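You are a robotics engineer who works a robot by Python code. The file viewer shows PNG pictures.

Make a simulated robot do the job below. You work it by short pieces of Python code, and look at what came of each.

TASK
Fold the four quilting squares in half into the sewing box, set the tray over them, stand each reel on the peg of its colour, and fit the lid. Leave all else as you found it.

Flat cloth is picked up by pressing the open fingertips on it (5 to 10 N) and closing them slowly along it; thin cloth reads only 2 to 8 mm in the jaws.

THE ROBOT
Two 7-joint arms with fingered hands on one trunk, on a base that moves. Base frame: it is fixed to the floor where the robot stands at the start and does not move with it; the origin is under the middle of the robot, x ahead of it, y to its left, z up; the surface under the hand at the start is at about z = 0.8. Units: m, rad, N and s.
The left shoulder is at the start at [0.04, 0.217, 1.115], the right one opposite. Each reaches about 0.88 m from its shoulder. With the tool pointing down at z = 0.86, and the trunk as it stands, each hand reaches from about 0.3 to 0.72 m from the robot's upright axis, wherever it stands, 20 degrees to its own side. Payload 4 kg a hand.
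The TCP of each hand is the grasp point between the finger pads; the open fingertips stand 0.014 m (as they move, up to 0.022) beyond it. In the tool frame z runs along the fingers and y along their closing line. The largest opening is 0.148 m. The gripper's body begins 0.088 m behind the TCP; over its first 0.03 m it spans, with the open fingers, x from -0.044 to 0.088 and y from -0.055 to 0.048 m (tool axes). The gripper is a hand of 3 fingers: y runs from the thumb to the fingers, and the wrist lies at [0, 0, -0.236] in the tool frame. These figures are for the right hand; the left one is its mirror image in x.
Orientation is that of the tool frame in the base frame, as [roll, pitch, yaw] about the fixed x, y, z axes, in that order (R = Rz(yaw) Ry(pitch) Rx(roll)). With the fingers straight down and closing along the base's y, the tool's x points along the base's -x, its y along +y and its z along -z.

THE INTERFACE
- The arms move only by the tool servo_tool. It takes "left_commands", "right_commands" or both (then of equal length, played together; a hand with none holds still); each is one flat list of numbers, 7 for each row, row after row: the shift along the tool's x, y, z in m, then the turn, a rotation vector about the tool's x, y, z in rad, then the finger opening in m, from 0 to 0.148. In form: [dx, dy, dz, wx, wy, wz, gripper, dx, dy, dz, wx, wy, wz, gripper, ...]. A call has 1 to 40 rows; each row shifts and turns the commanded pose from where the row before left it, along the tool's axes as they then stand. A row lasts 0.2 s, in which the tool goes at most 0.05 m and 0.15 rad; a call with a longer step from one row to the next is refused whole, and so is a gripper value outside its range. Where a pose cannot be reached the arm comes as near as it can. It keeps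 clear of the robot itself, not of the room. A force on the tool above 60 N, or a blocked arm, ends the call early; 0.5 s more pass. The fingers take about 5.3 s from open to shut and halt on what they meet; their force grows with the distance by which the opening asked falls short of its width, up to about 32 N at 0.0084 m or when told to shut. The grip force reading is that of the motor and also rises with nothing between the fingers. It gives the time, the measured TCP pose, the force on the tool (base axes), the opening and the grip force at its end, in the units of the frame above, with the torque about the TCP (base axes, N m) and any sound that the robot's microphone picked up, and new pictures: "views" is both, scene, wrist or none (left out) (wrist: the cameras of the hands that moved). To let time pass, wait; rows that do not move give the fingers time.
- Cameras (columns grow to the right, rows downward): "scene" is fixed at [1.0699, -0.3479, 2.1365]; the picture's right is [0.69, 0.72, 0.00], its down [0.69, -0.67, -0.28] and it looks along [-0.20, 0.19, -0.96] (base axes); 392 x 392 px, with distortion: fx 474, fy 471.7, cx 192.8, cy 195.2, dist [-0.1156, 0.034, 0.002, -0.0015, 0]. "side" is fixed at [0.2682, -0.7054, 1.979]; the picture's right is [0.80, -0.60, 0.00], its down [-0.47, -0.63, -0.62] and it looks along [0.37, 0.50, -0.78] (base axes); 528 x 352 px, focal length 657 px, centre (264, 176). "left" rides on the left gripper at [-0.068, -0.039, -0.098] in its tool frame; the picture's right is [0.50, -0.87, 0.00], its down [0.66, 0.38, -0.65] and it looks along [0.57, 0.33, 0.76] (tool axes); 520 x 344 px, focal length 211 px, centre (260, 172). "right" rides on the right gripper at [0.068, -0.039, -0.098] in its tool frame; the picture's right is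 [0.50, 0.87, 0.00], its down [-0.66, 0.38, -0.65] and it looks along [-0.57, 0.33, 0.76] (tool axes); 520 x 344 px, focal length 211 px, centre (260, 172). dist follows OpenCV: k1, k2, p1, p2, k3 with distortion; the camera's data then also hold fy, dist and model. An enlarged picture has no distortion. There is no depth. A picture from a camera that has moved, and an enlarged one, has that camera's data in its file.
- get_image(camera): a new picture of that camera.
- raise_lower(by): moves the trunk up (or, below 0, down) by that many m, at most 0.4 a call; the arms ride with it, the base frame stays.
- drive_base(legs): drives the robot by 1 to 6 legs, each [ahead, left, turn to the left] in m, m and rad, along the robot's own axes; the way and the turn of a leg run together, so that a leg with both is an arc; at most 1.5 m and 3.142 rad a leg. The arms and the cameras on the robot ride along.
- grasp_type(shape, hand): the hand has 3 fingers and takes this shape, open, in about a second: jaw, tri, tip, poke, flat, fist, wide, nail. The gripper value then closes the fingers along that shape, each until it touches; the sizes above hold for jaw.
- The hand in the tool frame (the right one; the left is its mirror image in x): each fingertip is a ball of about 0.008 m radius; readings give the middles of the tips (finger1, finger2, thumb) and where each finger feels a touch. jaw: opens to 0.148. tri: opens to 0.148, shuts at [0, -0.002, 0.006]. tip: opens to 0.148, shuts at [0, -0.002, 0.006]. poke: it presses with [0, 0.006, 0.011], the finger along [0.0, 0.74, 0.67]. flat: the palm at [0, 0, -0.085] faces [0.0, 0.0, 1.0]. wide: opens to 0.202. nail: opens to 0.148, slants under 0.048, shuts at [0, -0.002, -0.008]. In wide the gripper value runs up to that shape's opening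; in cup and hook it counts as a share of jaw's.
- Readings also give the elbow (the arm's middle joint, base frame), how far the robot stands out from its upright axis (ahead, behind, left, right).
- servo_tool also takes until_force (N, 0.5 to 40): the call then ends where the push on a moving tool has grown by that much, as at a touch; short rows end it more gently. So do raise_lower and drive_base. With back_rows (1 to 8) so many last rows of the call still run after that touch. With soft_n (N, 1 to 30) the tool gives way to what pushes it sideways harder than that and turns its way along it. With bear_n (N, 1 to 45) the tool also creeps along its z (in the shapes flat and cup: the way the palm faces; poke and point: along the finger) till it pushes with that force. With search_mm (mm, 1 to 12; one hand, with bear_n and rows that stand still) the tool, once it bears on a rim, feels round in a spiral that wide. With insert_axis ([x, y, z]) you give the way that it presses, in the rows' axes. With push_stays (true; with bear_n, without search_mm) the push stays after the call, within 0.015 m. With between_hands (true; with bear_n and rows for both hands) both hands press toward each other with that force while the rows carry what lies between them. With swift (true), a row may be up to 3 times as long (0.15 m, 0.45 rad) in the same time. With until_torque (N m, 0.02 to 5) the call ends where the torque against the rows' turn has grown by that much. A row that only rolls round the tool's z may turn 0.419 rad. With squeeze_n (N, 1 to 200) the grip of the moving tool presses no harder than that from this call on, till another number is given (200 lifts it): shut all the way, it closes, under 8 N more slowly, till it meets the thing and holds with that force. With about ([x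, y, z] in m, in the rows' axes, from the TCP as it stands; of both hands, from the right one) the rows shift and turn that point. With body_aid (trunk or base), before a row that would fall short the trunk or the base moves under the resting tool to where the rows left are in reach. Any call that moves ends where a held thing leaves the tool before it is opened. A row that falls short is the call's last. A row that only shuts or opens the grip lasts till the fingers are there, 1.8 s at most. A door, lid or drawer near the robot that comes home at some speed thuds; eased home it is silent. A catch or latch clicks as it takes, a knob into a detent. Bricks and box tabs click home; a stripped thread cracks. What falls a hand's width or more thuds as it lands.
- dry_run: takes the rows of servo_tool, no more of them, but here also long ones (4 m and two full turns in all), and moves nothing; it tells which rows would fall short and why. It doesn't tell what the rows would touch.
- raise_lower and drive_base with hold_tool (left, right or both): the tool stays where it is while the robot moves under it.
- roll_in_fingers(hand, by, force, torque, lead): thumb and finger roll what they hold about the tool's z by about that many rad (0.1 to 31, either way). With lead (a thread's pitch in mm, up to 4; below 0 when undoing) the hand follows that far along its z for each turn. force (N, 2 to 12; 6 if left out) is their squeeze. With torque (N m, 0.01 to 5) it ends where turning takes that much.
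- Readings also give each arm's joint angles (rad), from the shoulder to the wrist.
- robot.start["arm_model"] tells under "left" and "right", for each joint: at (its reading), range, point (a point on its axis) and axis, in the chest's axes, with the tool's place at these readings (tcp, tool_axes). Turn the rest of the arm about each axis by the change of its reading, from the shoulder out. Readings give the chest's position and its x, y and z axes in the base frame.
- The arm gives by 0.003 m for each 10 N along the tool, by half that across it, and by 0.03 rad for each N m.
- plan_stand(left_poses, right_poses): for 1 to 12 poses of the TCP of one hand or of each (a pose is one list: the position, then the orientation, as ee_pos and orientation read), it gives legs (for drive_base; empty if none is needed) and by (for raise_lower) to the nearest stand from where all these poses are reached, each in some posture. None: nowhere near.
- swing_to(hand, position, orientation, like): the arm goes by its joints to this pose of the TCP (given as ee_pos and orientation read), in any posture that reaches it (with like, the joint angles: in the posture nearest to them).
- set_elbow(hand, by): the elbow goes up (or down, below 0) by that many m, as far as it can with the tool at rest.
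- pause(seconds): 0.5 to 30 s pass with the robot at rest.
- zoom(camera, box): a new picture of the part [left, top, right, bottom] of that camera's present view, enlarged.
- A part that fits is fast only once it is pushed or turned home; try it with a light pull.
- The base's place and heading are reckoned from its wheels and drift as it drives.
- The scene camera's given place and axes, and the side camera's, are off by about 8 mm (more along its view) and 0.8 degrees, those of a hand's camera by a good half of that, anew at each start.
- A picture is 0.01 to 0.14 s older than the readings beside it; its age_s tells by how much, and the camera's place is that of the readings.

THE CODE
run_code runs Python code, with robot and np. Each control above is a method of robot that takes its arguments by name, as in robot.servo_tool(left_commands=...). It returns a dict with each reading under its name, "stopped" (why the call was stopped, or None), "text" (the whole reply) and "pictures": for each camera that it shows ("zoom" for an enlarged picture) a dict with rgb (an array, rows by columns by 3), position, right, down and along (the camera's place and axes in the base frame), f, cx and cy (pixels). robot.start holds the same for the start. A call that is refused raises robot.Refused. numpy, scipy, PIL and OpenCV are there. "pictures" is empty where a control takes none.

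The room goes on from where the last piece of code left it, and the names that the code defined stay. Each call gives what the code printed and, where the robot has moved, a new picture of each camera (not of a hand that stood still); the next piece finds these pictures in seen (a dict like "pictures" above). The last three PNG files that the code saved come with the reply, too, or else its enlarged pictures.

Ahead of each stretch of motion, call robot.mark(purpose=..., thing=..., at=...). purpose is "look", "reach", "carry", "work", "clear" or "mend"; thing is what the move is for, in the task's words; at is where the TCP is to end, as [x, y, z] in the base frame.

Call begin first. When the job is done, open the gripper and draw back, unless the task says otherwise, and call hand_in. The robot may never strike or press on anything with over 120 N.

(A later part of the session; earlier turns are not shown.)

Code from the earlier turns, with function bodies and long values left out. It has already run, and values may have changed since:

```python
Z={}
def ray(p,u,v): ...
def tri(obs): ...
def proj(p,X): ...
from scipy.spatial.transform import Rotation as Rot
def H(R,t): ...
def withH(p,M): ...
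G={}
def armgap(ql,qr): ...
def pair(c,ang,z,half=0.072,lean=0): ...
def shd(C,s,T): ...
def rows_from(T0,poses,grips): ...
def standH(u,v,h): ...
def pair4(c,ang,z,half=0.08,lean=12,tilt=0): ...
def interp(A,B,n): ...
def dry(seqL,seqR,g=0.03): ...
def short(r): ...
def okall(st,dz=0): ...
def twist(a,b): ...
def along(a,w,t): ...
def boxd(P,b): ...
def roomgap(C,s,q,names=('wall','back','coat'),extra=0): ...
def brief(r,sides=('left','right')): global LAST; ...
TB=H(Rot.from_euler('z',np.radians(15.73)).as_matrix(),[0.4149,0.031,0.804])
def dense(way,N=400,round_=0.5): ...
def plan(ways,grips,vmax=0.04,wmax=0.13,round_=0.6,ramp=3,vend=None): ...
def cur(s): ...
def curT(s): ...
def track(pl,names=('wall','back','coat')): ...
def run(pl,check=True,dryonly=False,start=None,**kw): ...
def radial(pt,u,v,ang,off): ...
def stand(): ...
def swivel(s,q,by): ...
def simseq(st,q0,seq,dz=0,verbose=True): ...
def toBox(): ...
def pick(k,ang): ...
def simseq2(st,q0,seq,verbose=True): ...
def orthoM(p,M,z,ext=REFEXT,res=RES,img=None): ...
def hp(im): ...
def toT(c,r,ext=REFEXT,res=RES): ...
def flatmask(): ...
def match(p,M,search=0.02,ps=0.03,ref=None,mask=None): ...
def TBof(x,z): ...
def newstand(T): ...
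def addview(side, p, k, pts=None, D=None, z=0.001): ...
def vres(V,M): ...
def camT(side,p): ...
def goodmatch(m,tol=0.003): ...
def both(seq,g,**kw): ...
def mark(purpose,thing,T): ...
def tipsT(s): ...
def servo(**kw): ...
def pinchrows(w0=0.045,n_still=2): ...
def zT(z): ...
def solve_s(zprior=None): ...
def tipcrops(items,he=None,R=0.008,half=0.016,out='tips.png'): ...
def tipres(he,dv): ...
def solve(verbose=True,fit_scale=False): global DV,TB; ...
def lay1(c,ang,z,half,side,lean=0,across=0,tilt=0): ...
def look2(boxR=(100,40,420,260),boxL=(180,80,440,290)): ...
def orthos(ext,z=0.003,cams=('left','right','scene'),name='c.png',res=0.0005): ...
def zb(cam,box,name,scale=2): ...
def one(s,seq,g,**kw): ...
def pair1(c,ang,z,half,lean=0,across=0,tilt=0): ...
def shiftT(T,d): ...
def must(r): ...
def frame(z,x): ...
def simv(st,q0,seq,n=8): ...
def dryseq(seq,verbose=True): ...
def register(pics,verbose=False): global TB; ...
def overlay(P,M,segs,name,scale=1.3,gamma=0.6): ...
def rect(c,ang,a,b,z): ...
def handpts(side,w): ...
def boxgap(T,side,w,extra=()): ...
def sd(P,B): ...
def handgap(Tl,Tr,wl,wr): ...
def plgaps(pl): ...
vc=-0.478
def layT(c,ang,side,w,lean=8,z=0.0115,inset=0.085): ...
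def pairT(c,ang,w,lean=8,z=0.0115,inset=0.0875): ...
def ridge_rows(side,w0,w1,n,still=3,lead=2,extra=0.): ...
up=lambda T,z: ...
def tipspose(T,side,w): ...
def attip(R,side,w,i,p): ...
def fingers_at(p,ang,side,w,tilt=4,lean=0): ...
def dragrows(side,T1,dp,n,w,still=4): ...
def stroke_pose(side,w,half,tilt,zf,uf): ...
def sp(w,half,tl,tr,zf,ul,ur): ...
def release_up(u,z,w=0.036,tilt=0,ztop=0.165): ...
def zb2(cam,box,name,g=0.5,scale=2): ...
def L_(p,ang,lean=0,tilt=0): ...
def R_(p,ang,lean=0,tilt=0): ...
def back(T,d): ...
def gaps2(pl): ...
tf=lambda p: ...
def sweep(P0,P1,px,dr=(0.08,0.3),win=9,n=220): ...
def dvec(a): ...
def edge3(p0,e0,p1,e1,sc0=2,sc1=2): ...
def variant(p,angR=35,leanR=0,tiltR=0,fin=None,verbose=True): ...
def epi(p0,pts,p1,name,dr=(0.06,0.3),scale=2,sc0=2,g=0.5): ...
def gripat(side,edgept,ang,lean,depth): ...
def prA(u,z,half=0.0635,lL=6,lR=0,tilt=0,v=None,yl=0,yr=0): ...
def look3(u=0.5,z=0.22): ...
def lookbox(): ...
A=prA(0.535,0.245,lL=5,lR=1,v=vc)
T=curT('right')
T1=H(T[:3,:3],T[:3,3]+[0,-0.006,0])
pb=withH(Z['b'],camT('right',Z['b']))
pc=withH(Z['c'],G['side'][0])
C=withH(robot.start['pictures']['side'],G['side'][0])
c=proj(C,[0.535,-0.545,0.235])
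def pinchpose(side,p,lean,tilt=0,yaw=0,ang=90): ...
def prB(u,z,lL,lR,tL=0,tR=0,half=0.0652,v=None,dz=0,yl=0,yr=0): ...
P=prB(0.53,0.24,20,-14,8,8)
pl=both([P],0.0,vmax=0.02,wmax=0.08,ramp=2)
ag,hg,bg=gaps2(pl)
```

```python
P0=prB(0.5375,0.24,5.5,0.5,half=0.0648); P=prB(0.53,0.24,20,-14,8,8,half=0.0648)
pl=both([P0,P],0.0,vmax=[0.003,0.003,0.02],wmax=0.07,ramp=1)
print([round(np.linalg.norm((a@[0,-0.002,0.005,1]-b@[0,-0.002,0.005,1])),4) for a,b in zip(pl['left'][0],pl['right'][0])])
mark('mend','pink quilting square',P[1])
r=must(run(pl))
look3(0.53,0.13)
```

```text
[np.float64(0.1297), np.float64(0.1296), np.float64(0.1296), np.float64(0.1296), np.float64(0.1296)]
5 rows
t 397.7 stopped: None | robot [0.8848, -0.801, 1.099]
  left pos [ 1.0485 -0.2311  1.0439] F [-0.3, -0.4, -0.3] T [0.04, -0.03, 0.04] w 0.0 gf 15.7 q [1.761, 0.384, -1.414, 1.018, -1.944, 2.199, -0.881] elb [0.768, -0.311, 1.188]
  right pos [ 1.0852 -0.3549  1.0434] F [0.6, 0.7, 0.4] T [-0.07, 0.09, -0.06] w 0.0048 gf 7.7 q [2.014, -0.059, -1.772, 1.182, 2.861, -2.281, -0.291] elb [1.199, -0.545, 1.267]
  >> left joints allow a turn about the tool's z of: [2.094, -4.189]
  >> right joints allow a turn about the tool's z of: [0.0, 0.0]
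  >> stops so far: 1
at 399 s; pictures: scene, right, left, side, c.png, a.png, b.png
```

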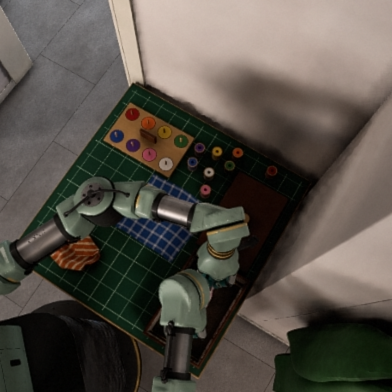

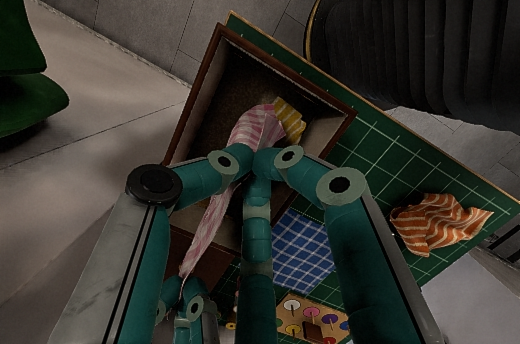

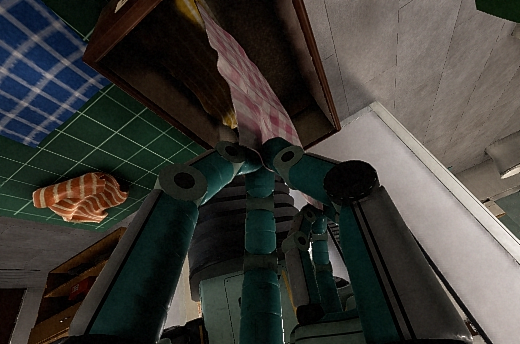

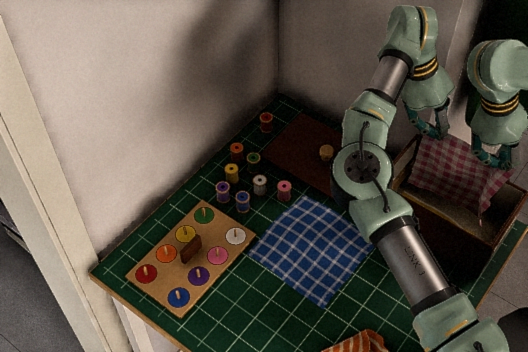

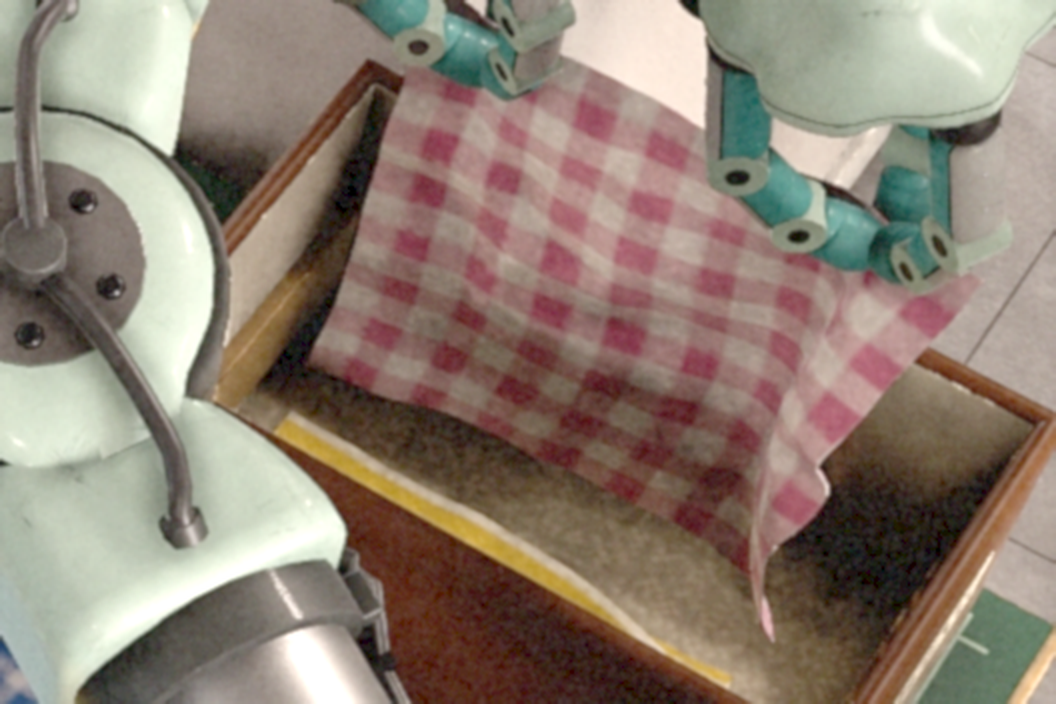

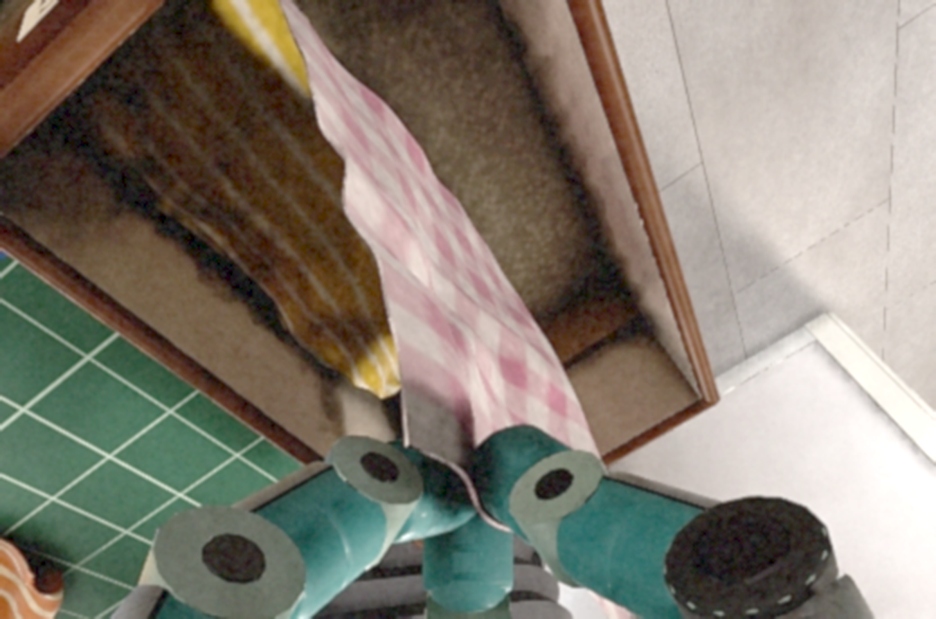

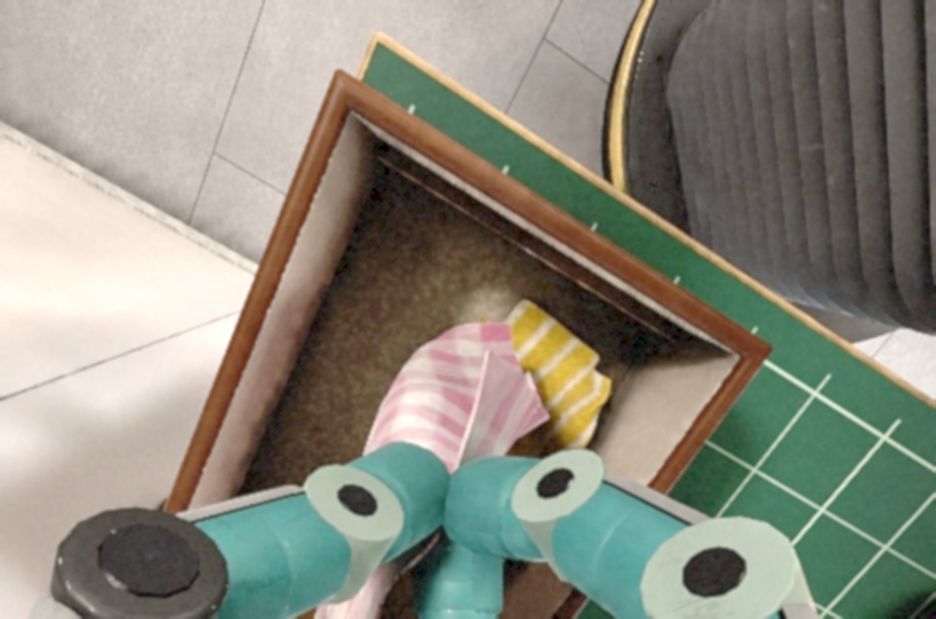

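```python
hf=0.0645
A=prB(0.477,0.226,6,0,half=hf)
p1=both([prB(0.49,0.24,11,-5,3,3,half=hf),A],0.0,vmax=0.012,wmax=0.06,ramp=2)
W=[prB(0.478,0.219,6,0,half=hf),prB(0.504,0.201,5.5,0.5,2,2,half=hf),prB(0.530,0.180,5,1,5,5,half=hf),prB(0.550,0.158,4.5,1,8,8,half=hf),prB(0.558,0.140,4,1,10,10,half=hf)]
pl={s:(p1[s][0]+[TB@w[i] for w in W],p1[s][1]+[0.0]*len(W)) for i,s in enumerate(('left','right'))}
ag,hg,bg=gaps2(pl); assert bg>0.003
mark('work','pink quilting square',W[-1][0])
r=must(run(pl))
lookbox(); zb2('side',[420,160,520,240],'c',g=0.45,scale=2)
```

```text
arm gap -0.012 hand gap 0.0371 box {'left': (0.0324, '+u'), 'right': (0.0324, '+u')} room {'left': {'coat': 0.152, 'back': 0.041, 'wall': 0.304}, 'right': {'coat': 0.109, 'back': 0.117, 'wall': 0.458}} rows 11
11 rows
t 402.1 stopped: None | robot [0.8848, -0.801, 1.099]
  left pos [ 1.0767 -0.2244  0.9457] F [0.5, -1.4, 0.3] T [0.03, 0.06, 0.03] w 0.0 gf 15.1 q [1.583, 0.391, -1.375, 1.309, -2.185, 1.929, -0.534] elb [0.768, -0.304, 1.128]
  right pos [ 1.1108 -0.3503  0.9461] F [0.0, 0.4, -0.1] T [0.07, 0.03, 0.05] w 0.0048 gf 8.1 q [1.787, 0.147, -1.669, 1.583, 2.281, -1.955, -0.262] elb [1.279, -0.555, 1.194]
  >> left joints allow a turn about the tool's z of: [2.443, -3.84]
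  >> right joints allow a turn about the tool's z of: [4.014, -3.316]
  >> stops so far: 1
at 402 s; pictures: scene, right, left, side, a.png, b.png, c.png
```

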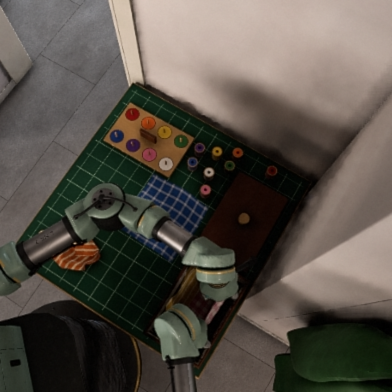

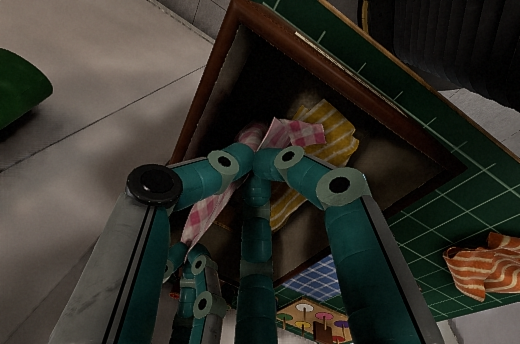

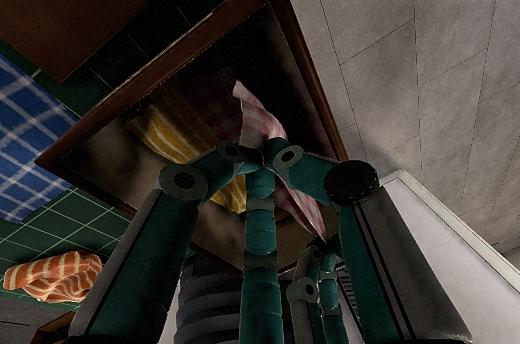

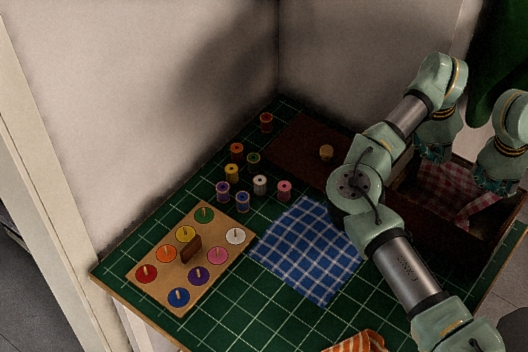

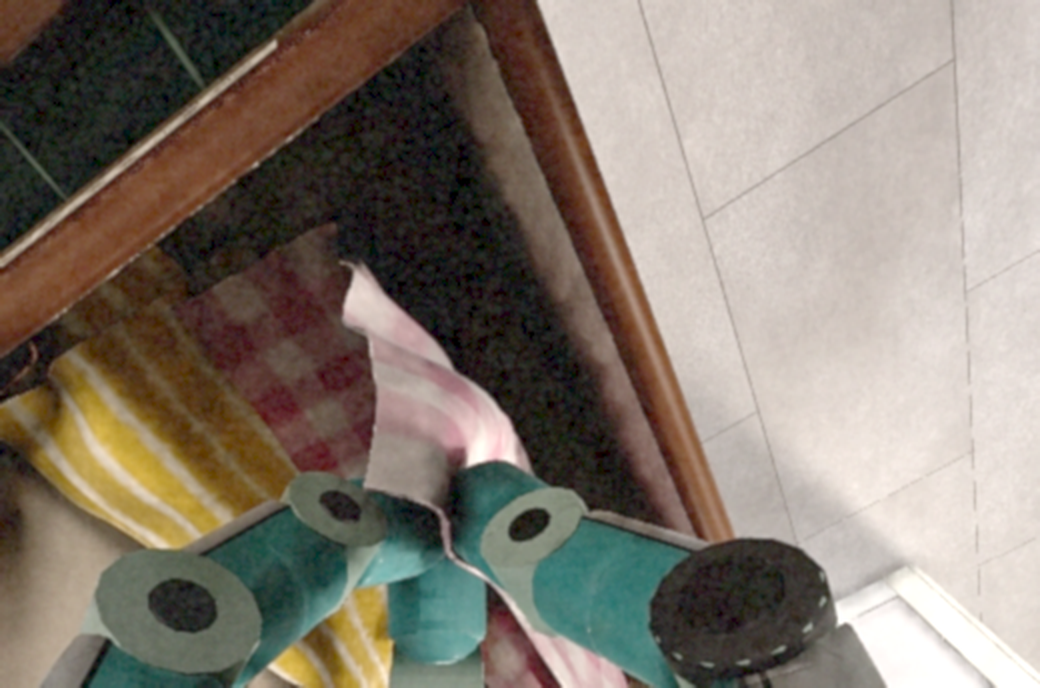

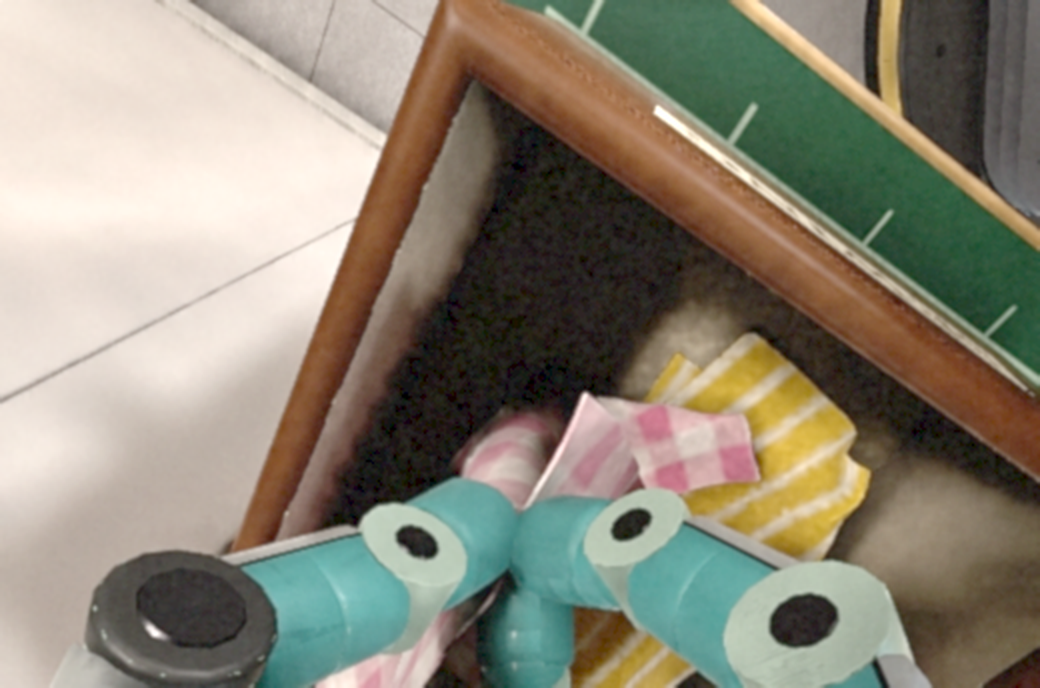

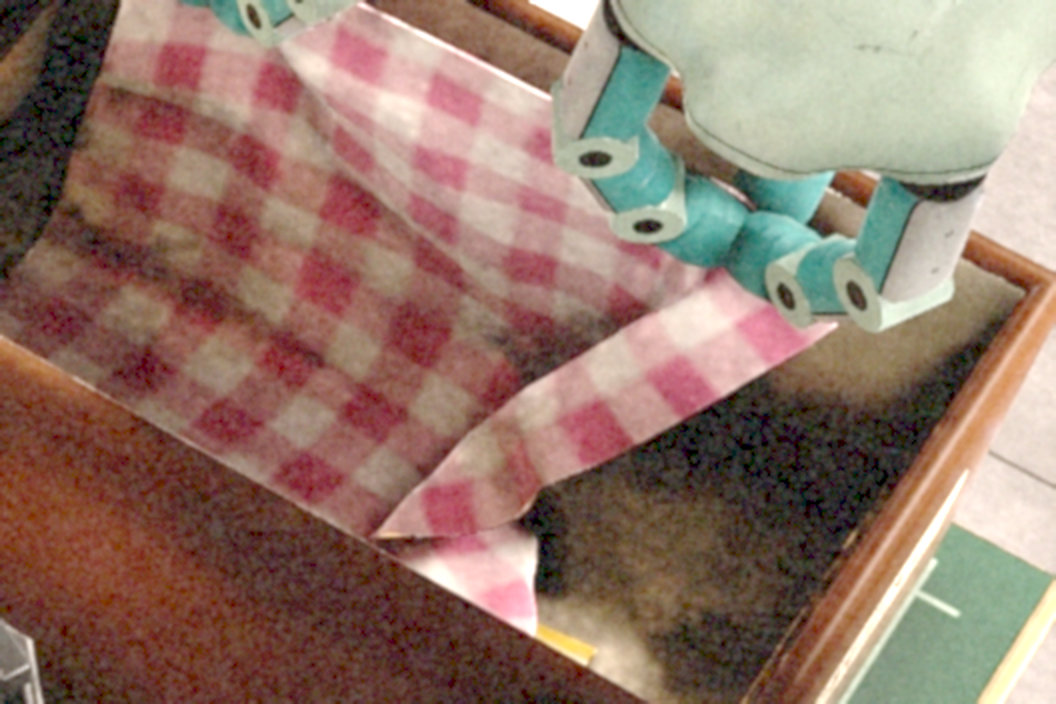

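```python
W=[prB(0.53,0.19,5,1,4,4,half=hf),prB(0.495,0.238,6,0,half=hf,v=vc-0.015),prB(0.455,0.238,6,0,half=hf,v=vc-0.02),prB(0.385,0.20,6,0,15,15,half=hf,v=vc-0.005),prB(0.325,0.195,6,0,20,20,half=hf,v=vc+0.01),prB(0.325,0.25,6,0,10,10,half=hf,v=vc+0.015),prB(0.39,0.30,6,0,half=hf,v=vc+0.005)]
pl=both(W,0.0,vmax=[0.022,0.022,0.018,0.016,0.016,0.016,0.018,0.02],wmax=0.08,ramp=3)
ag,hg,bg=gaps2(pl); assert bg>0.003
print(track(pl,('box','table')))
mark('mend','pink quilting square',W[-1][0])
r=must(run(pl))
look3(0.39,0.2)
```

```text
arm gap -0.011 hand gap 0.0379 box {'left': (0.0396, '+u'), 'right': (0.0393, '-v')} room {'left': {'coat': 0.154, 'back': 0.043, 'wall': 0.336}, 'right': {'coat': 0.11, 'back': 0.135, 'wall': 0.485}} rows 26
{'left': (array([ 1.97,  0.66, -1.5 ,  1.48, -2.1 ,  2.44, -0.84]), array([ 0.127, -0.396,  0.44 ]), {'box': 0.013, 'table': 0.132}), 'right': (array([ 2.03, -0.13, -1.42,  1.34,  2.76, -2.17, -0.02]), array([ 0.561, -0.748,  0.48 ]), {'box': 0.013, 'table': 0.132})}
26 rows
t 409.2 stopped: None | robot [0.8848, -0.801, 1.099]
  left pos [ 0.9131 -0.2626  1.1046] F [-0.2, -0.6, 0.0] T [0.03, -0.02, 0.0] w 0.0 gf 15.0 q [1.969, 0.665, -1.482, 1.504, -2.107, 2.445, -0.82] elb [0.657, -0.323, 1.24]
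  right pos [ 0.9483 -0.3873  1.1046] F [0.6, 0.5, -0.6] T [-0.03, 0.12, 0.01] w 0.0048 gf 7.8 q [1.958, -0.134, -1.311, 1.37, 2.758, -2.318, 0.131] elb [1.175, -0.535, 1.261]
  >> left joints allow a turn about the tool's z of: [2.269, -4.014]
  >> right joints allow a turn about the tool's z of: [3.316, -3.316]
  >> stops so far: 1
at 410 s; pictures: scene, right, left, side, c.png, a.png, b.png
```

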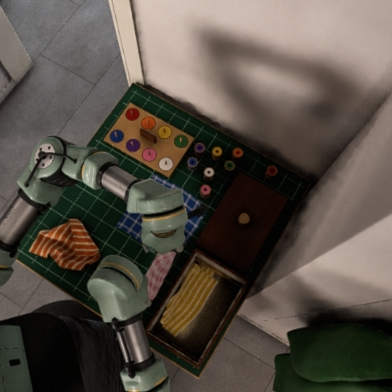

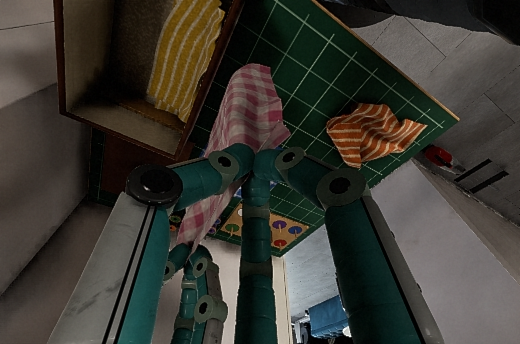

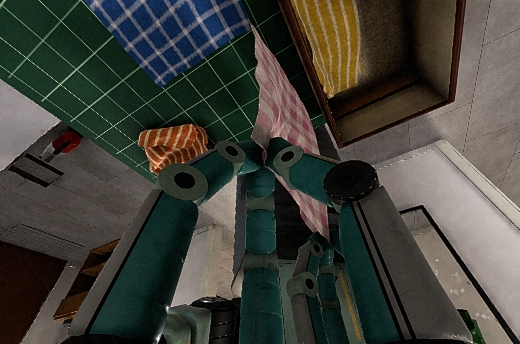

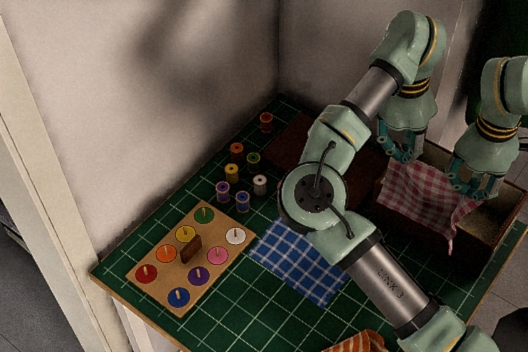

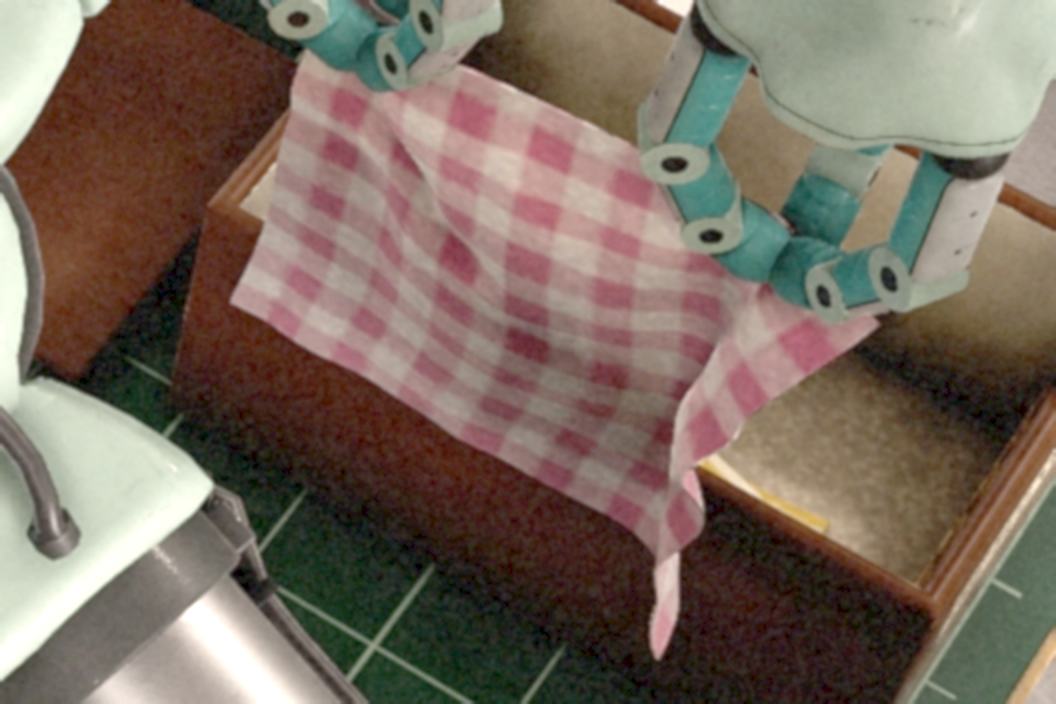

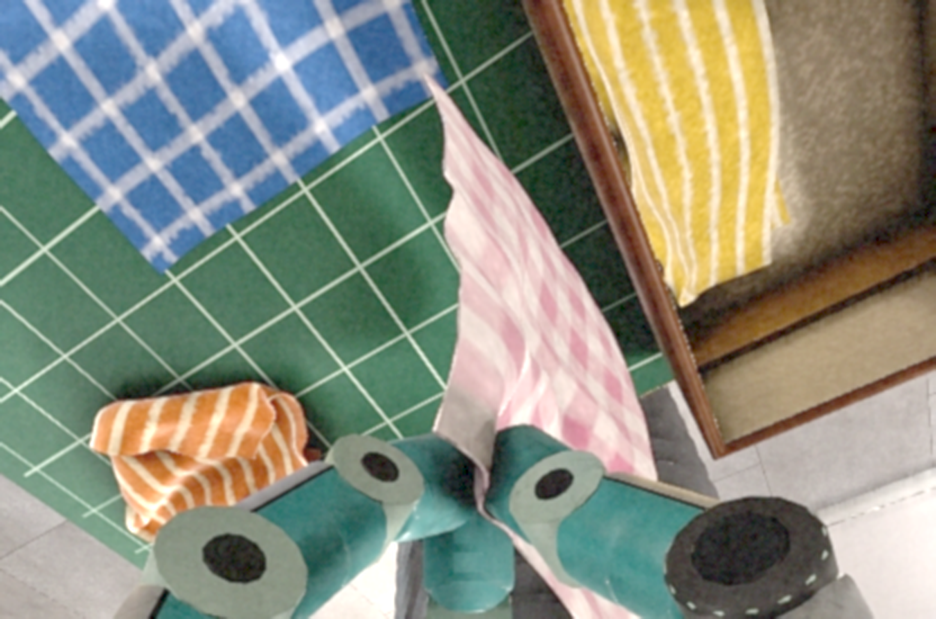

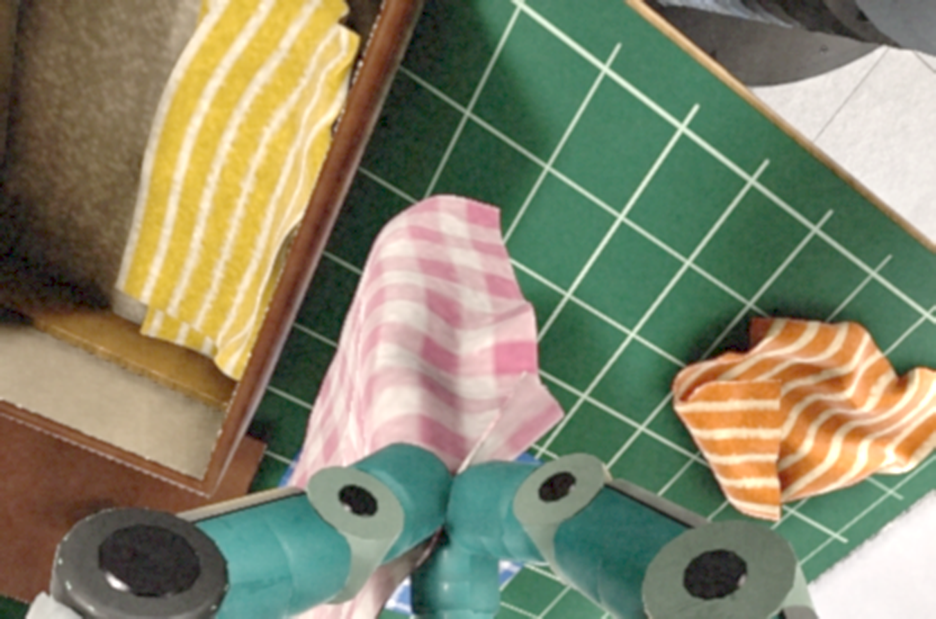

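```python
W=[prB(0.412,0.235,6,0,half=hf,v=vc-0.008,dz=0.004),prB(0.43,0.192,6,0,half=hf,v=vc-0.008,dz=0.008),prB(0.478,0.178,5,1,half=hf,v=vc-0.006,dz=0.008),prB(0.512,0.155,4.5,1,half=hf,dz=0.005),prB(0.526,0.125,4,1,half=hf,dz=0.0)]
pl=both(W,0.0,vmax=[0.022,0.02,0.016,0.014,0.014,0.012],wmax=0.08,ramp=3)
ag,hg,bg=gaps2(pl); assert bg>0.003
mark('work','pink quilting square',W[-1][0])
r=must(run(pl))
def lookrim():
    zb2('left',[60,0,400,225],'a',scale=2); zb2('right',[160,0,500,225],'b',scale=2)
    C=withH(robot.start['pictures']['side'],G['side'][0]); c=proj(C,[0.445,-0.478,0.08]); zb2('side',[c[0]-80,c[1]-53,c[0]+80,c[1]+53],'c',scale=2)
lookrim()
```

```text
arm gap -0.009 hand gap 0.0371 box {'left': (0.0303, '+v'), 'right': (0.0262, '-v')} room {'left': {'coat': 0.158, 'back': 0.055, 'wall': 0.35}, 'right': {'coat': 0.104, 'back': 0.136, 'wall': 0.496}} rows 18
18 rows
t 415.1 stopped: None | robot [0.8848, -0.801, 1.099]
  left pos [ 1.047  -0.234   0.9309] F [0.0, -0.2, 0.4] T [-0.02, 0.0, 0.01] w 0.0 gf 14.4 q [1.597, 0.37, -1.438, 1.274, -2.241, 2.108, -0.628] elb [0.776, -0.305, 1.131]
  right pos [ 1.0826 -0.3582  0.9295] F [0.0, -0.2, 0.5] T [0.07, 0.01, 0.01] w 0.0048 gf 8.2 q [1.485, 0.143, -1.281, 1.585, 2.327, -2.32, -0.054] elb [1.281, -0.548, 1.095]
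  >> left joints allow a turn about the tool's z of: [2.443, -3.84]
  >> right joints allow a turn about the tool's z of: [4.014, -3.316]
  >> stops so far: 1
at 415 s; pictures: scene, right, left, side, a.png, b.png, c.png
```

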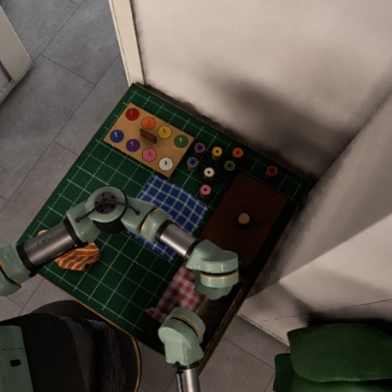

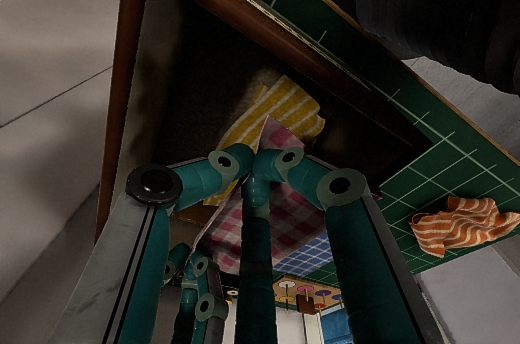

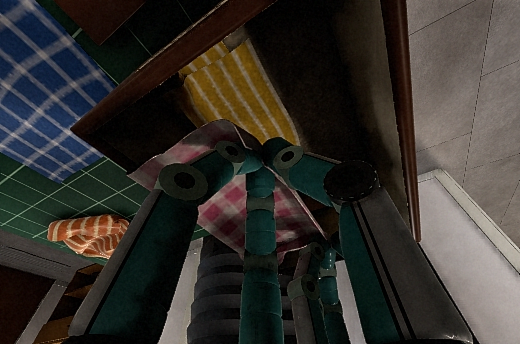

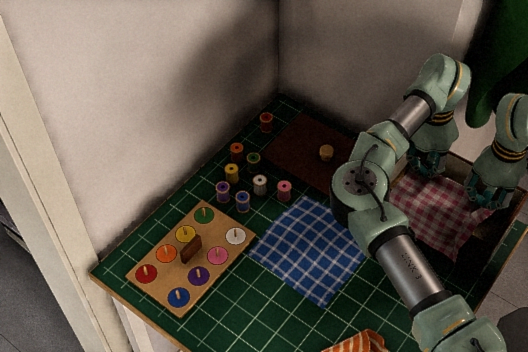

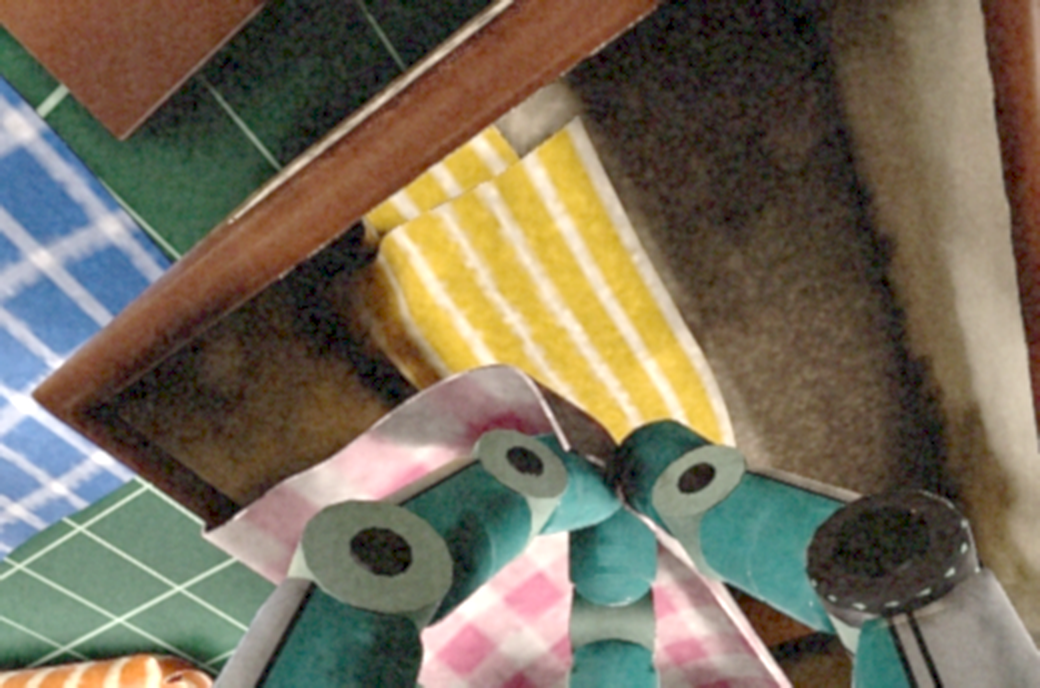

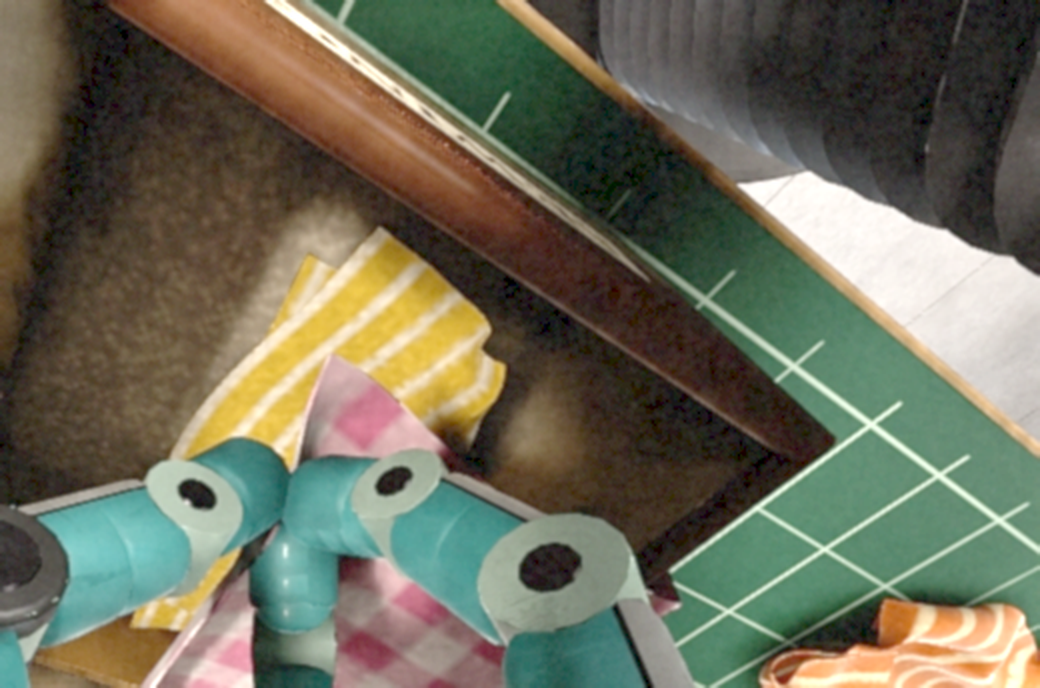

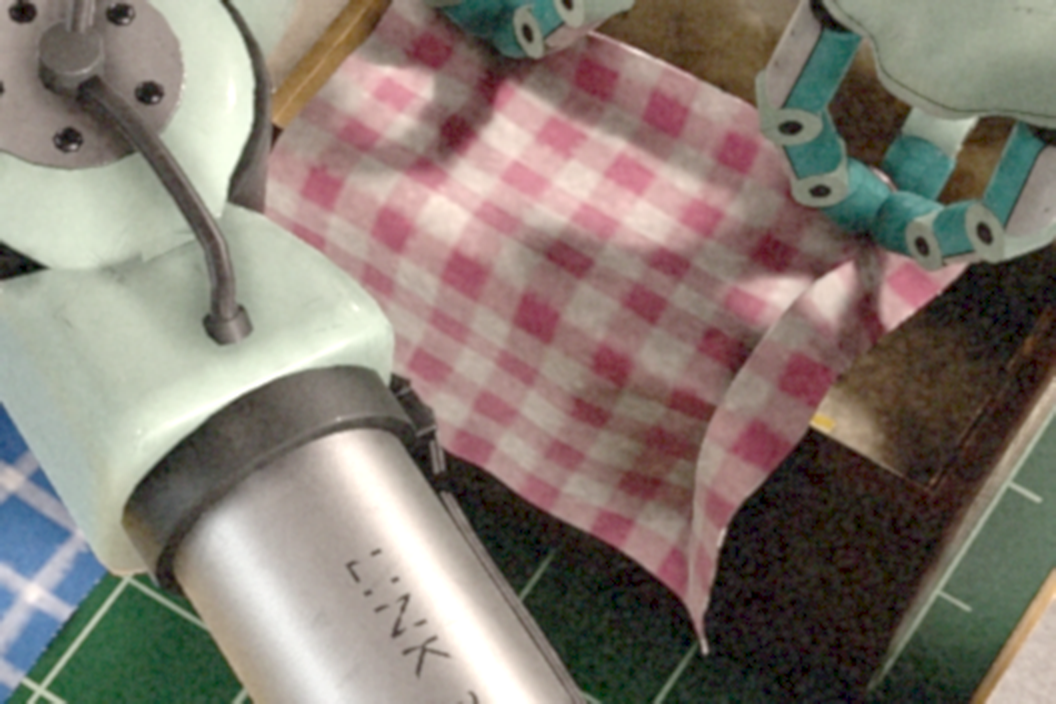

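```python
pc=withH(Z['c'],G['side'][0])
C=withH(robot.start['pictures']['scene'],G['scene'][0]); c=proj(C,[0.445,-0.478,0.1]); zb2('scene',[c[0]-55,c[1]-55,c[0]+55,c[1]+55],'d',scale=2.4); ps=withH(Z['d'],G['scene'][0])
def onu(p,x,y,u):
    o,d=ray(p,x,y); return o+d*(u-o[0])/d[0]
for x,y in ((445,450),(520,495),(600,540),(680,598),(706,655)):
    print((x,y),[np.round(onu(pc,x/2,y/2,u),3) for u in (0.40,0.415,0.43)])
overlay(Z['c'],G['side'][0],[([0.441,-0.606,0.118],[0.441,-0.349,0.118]),([0.449,-0.606,0.118],[0.449,-0.349,0.118]),([0.441,-0.606,0],[0.441,-0.349,0]),([0.441,-0.578,0.118],[0.441,-0.578,0]),([0.441,-0.378,0.118],[0.441,-0.378,0])],'e',scale=2,gamma=0.4)
```

```text
(445, 450) [array([ 0.4  , -0.475,  0.078]), array([ 0.415, -0.471,  0.056]), array([ 0.43 , -0.467,  0.033])]
(520, 495) [array([ 0.4  , -0.501,  0.078]), array([ 0.415, -0.497,  0.055]), array([ 0.43 , -0.494,  0.033])]
(600, 540) [array([ 0.4  , -0.527,  0.078]), array([ 0.415, -0.524,  0.056]), array([ 0.43 , -0.521,  0.034])]
(680, 598) [array([ 0.4  , -0.554,  0.073]), array([ 0.415, -0.552,  0.051]), array([ 0.43 , -0.55 ,  0.028])]
(706, 655) [array([ 0.4  , -0.568,  0.054]), array([ 0.415, -0.566,  0.031]), array([ 0.43 , -0.563,  0.008])]
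at 415 s; pictures: d.png, e.png
```

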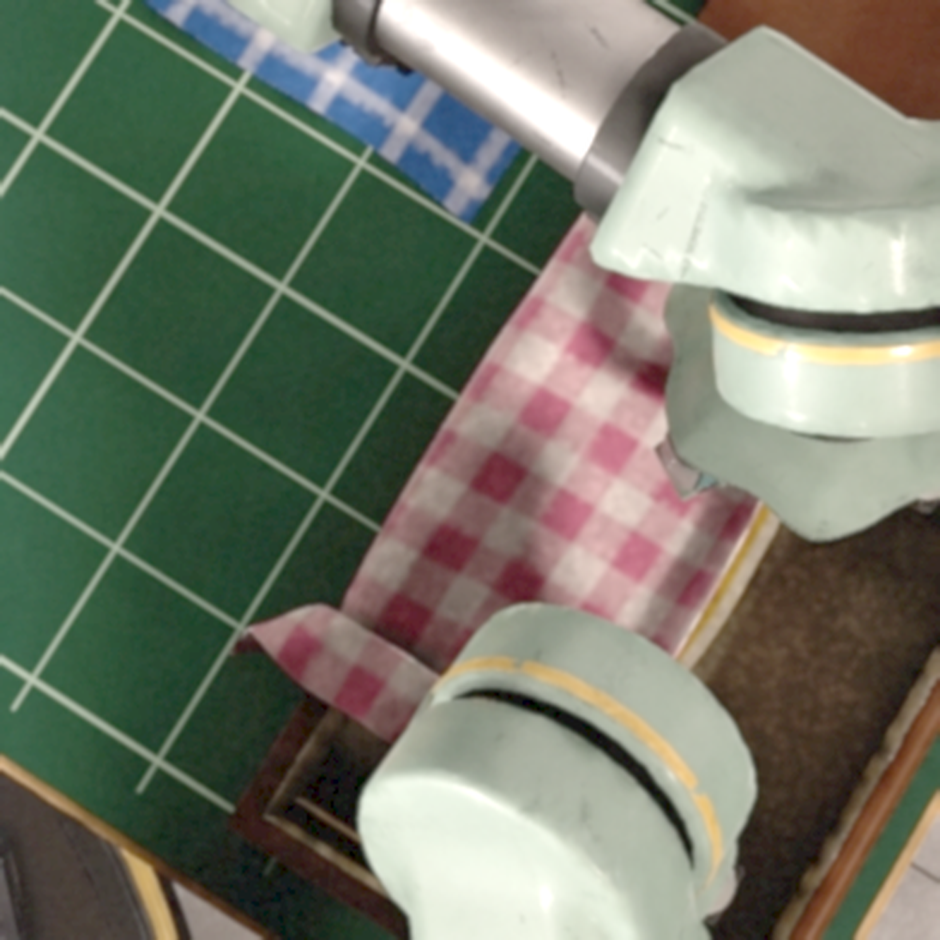

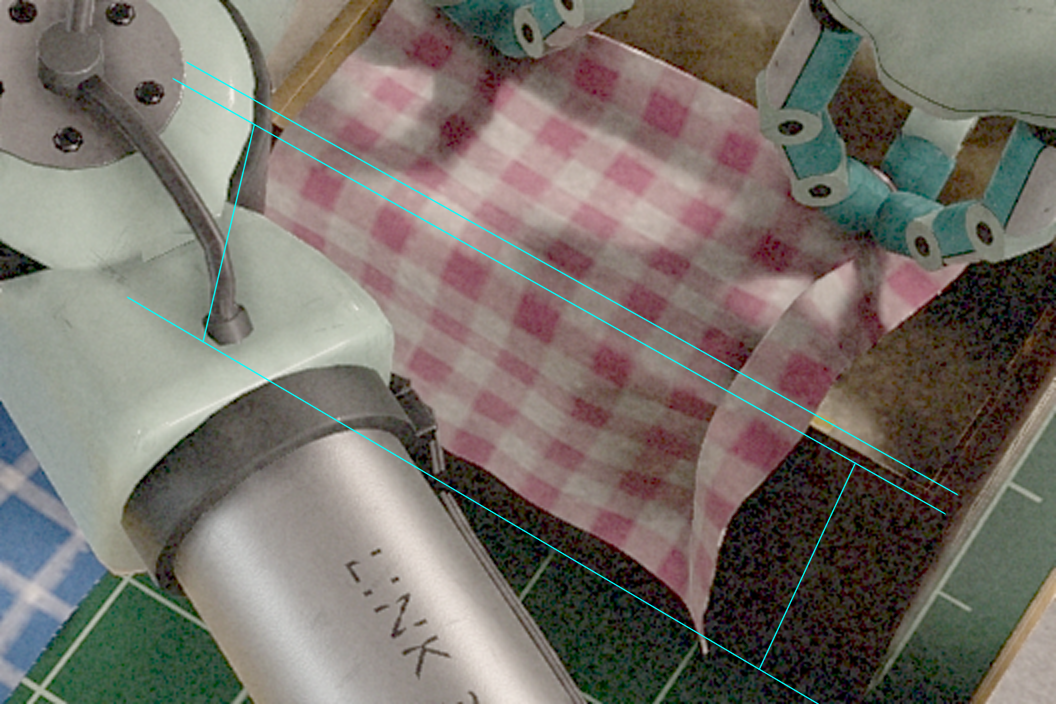

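```python
W=[prB(0.523,0.10,3.5,1.5,half=0.064,v=vc-0.002),prB(0.513,0.08,3,2,half=0.063,v=vc-0.001)]
pl=both(W,0.0,vmax=0.012,wmax=0.08,ramp=2)
P=pair1((0.513,vc),90,0.084,0.0602,3); w=0.034
for i,s in enumerate(('left','right')):
    pl[s]=(pl[s][0]+list(interp(TB@W[-1][i],TB@P[i],3))+[TB@P[i]]*4, pl[s][1]+[0.016,0.022,0.028,w,w,w,w])
seq=[pair1((0.517,vc),90,0.14,0.0602,3),pair1((0.50,vc),90,0.185,0.066,4),pair1((0.455,vc),90,0.19,0.07,4)]
p2=plan({s:[TB@P[i]]+[TB@x[i] for x in seq] for i,s in enumerate(('left','right'))},{'left':[w,w,0.04,0.046],'right':[w,w,0.04,0.046]},vmax=[0.014,0.02,0.022,0.022],ramp=2)
pl={s:(pl[s][0]+p2[s][0],pl[s][1]+p2[s][1]) for s in pl}
ag,hg,bg=gaps2(pl); assert bg>0.002 and hg>0.003
mark('clear','pink quilting square',seq[-1][0])
r=must(run(pl))
zb2('left',[90,0,430,225],'a',scale=2); zb2('right',[90,0,430,225],'b',scale=2)
C=withH(robot.start['pictures']['side'],G['side'][0]); c=proj(C,[0.445,-0.478,0.08]); zb2('side',[c[0]-80,c[1]-53,c[0]+80,c[1]+53],'c',scale=2)
```

```text
arm gap -0.017 hand gap 0.0161 box {'left': (0.0067, '+v'), 'right': (0.0067, '-v')} room {'left': {'coat': 0.158, 'back': 0.056, 'wall': 0.351}, 'right': {'coat': 0.103, 'back': 0.136, 'wall': 0.506}} rows 21
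21 rows
t 420.1 stopped: None | robot [0.8848, -0.801, 1.099]
  left pos [ 0.9778 -0.2439  0.9902] F [1.1, -0.3, -0.1] T [0.06, 0.2, -0.01] w 0.0461 gf 0.1 q [1.702, 0.553, -1.428, 1.497, -2.203, 2.218, -0.634] elb [0.708, -0.302, 1.166]
  right pos [ 1.0158 -0.3794  0.9903] F [0.0, 0.0, 0.3] T [-0.01, 0.01, 0.01] w 0.0456 gf 0.0 q [1.641, 0.054, -1.302, 1.672, 2.417, -2.248, 0.108] elb [1.252, -0.534, 1.153]
  >> left joints allow a turn about the tool's z of: [2.443, -4.014]
  >> right joints allow a turn about the tool's z of: [3.84, -3.491]
  >> stops so far: 1
at 420 s; pictures: scene, right, left, side, a.png, b.png, c.png
```

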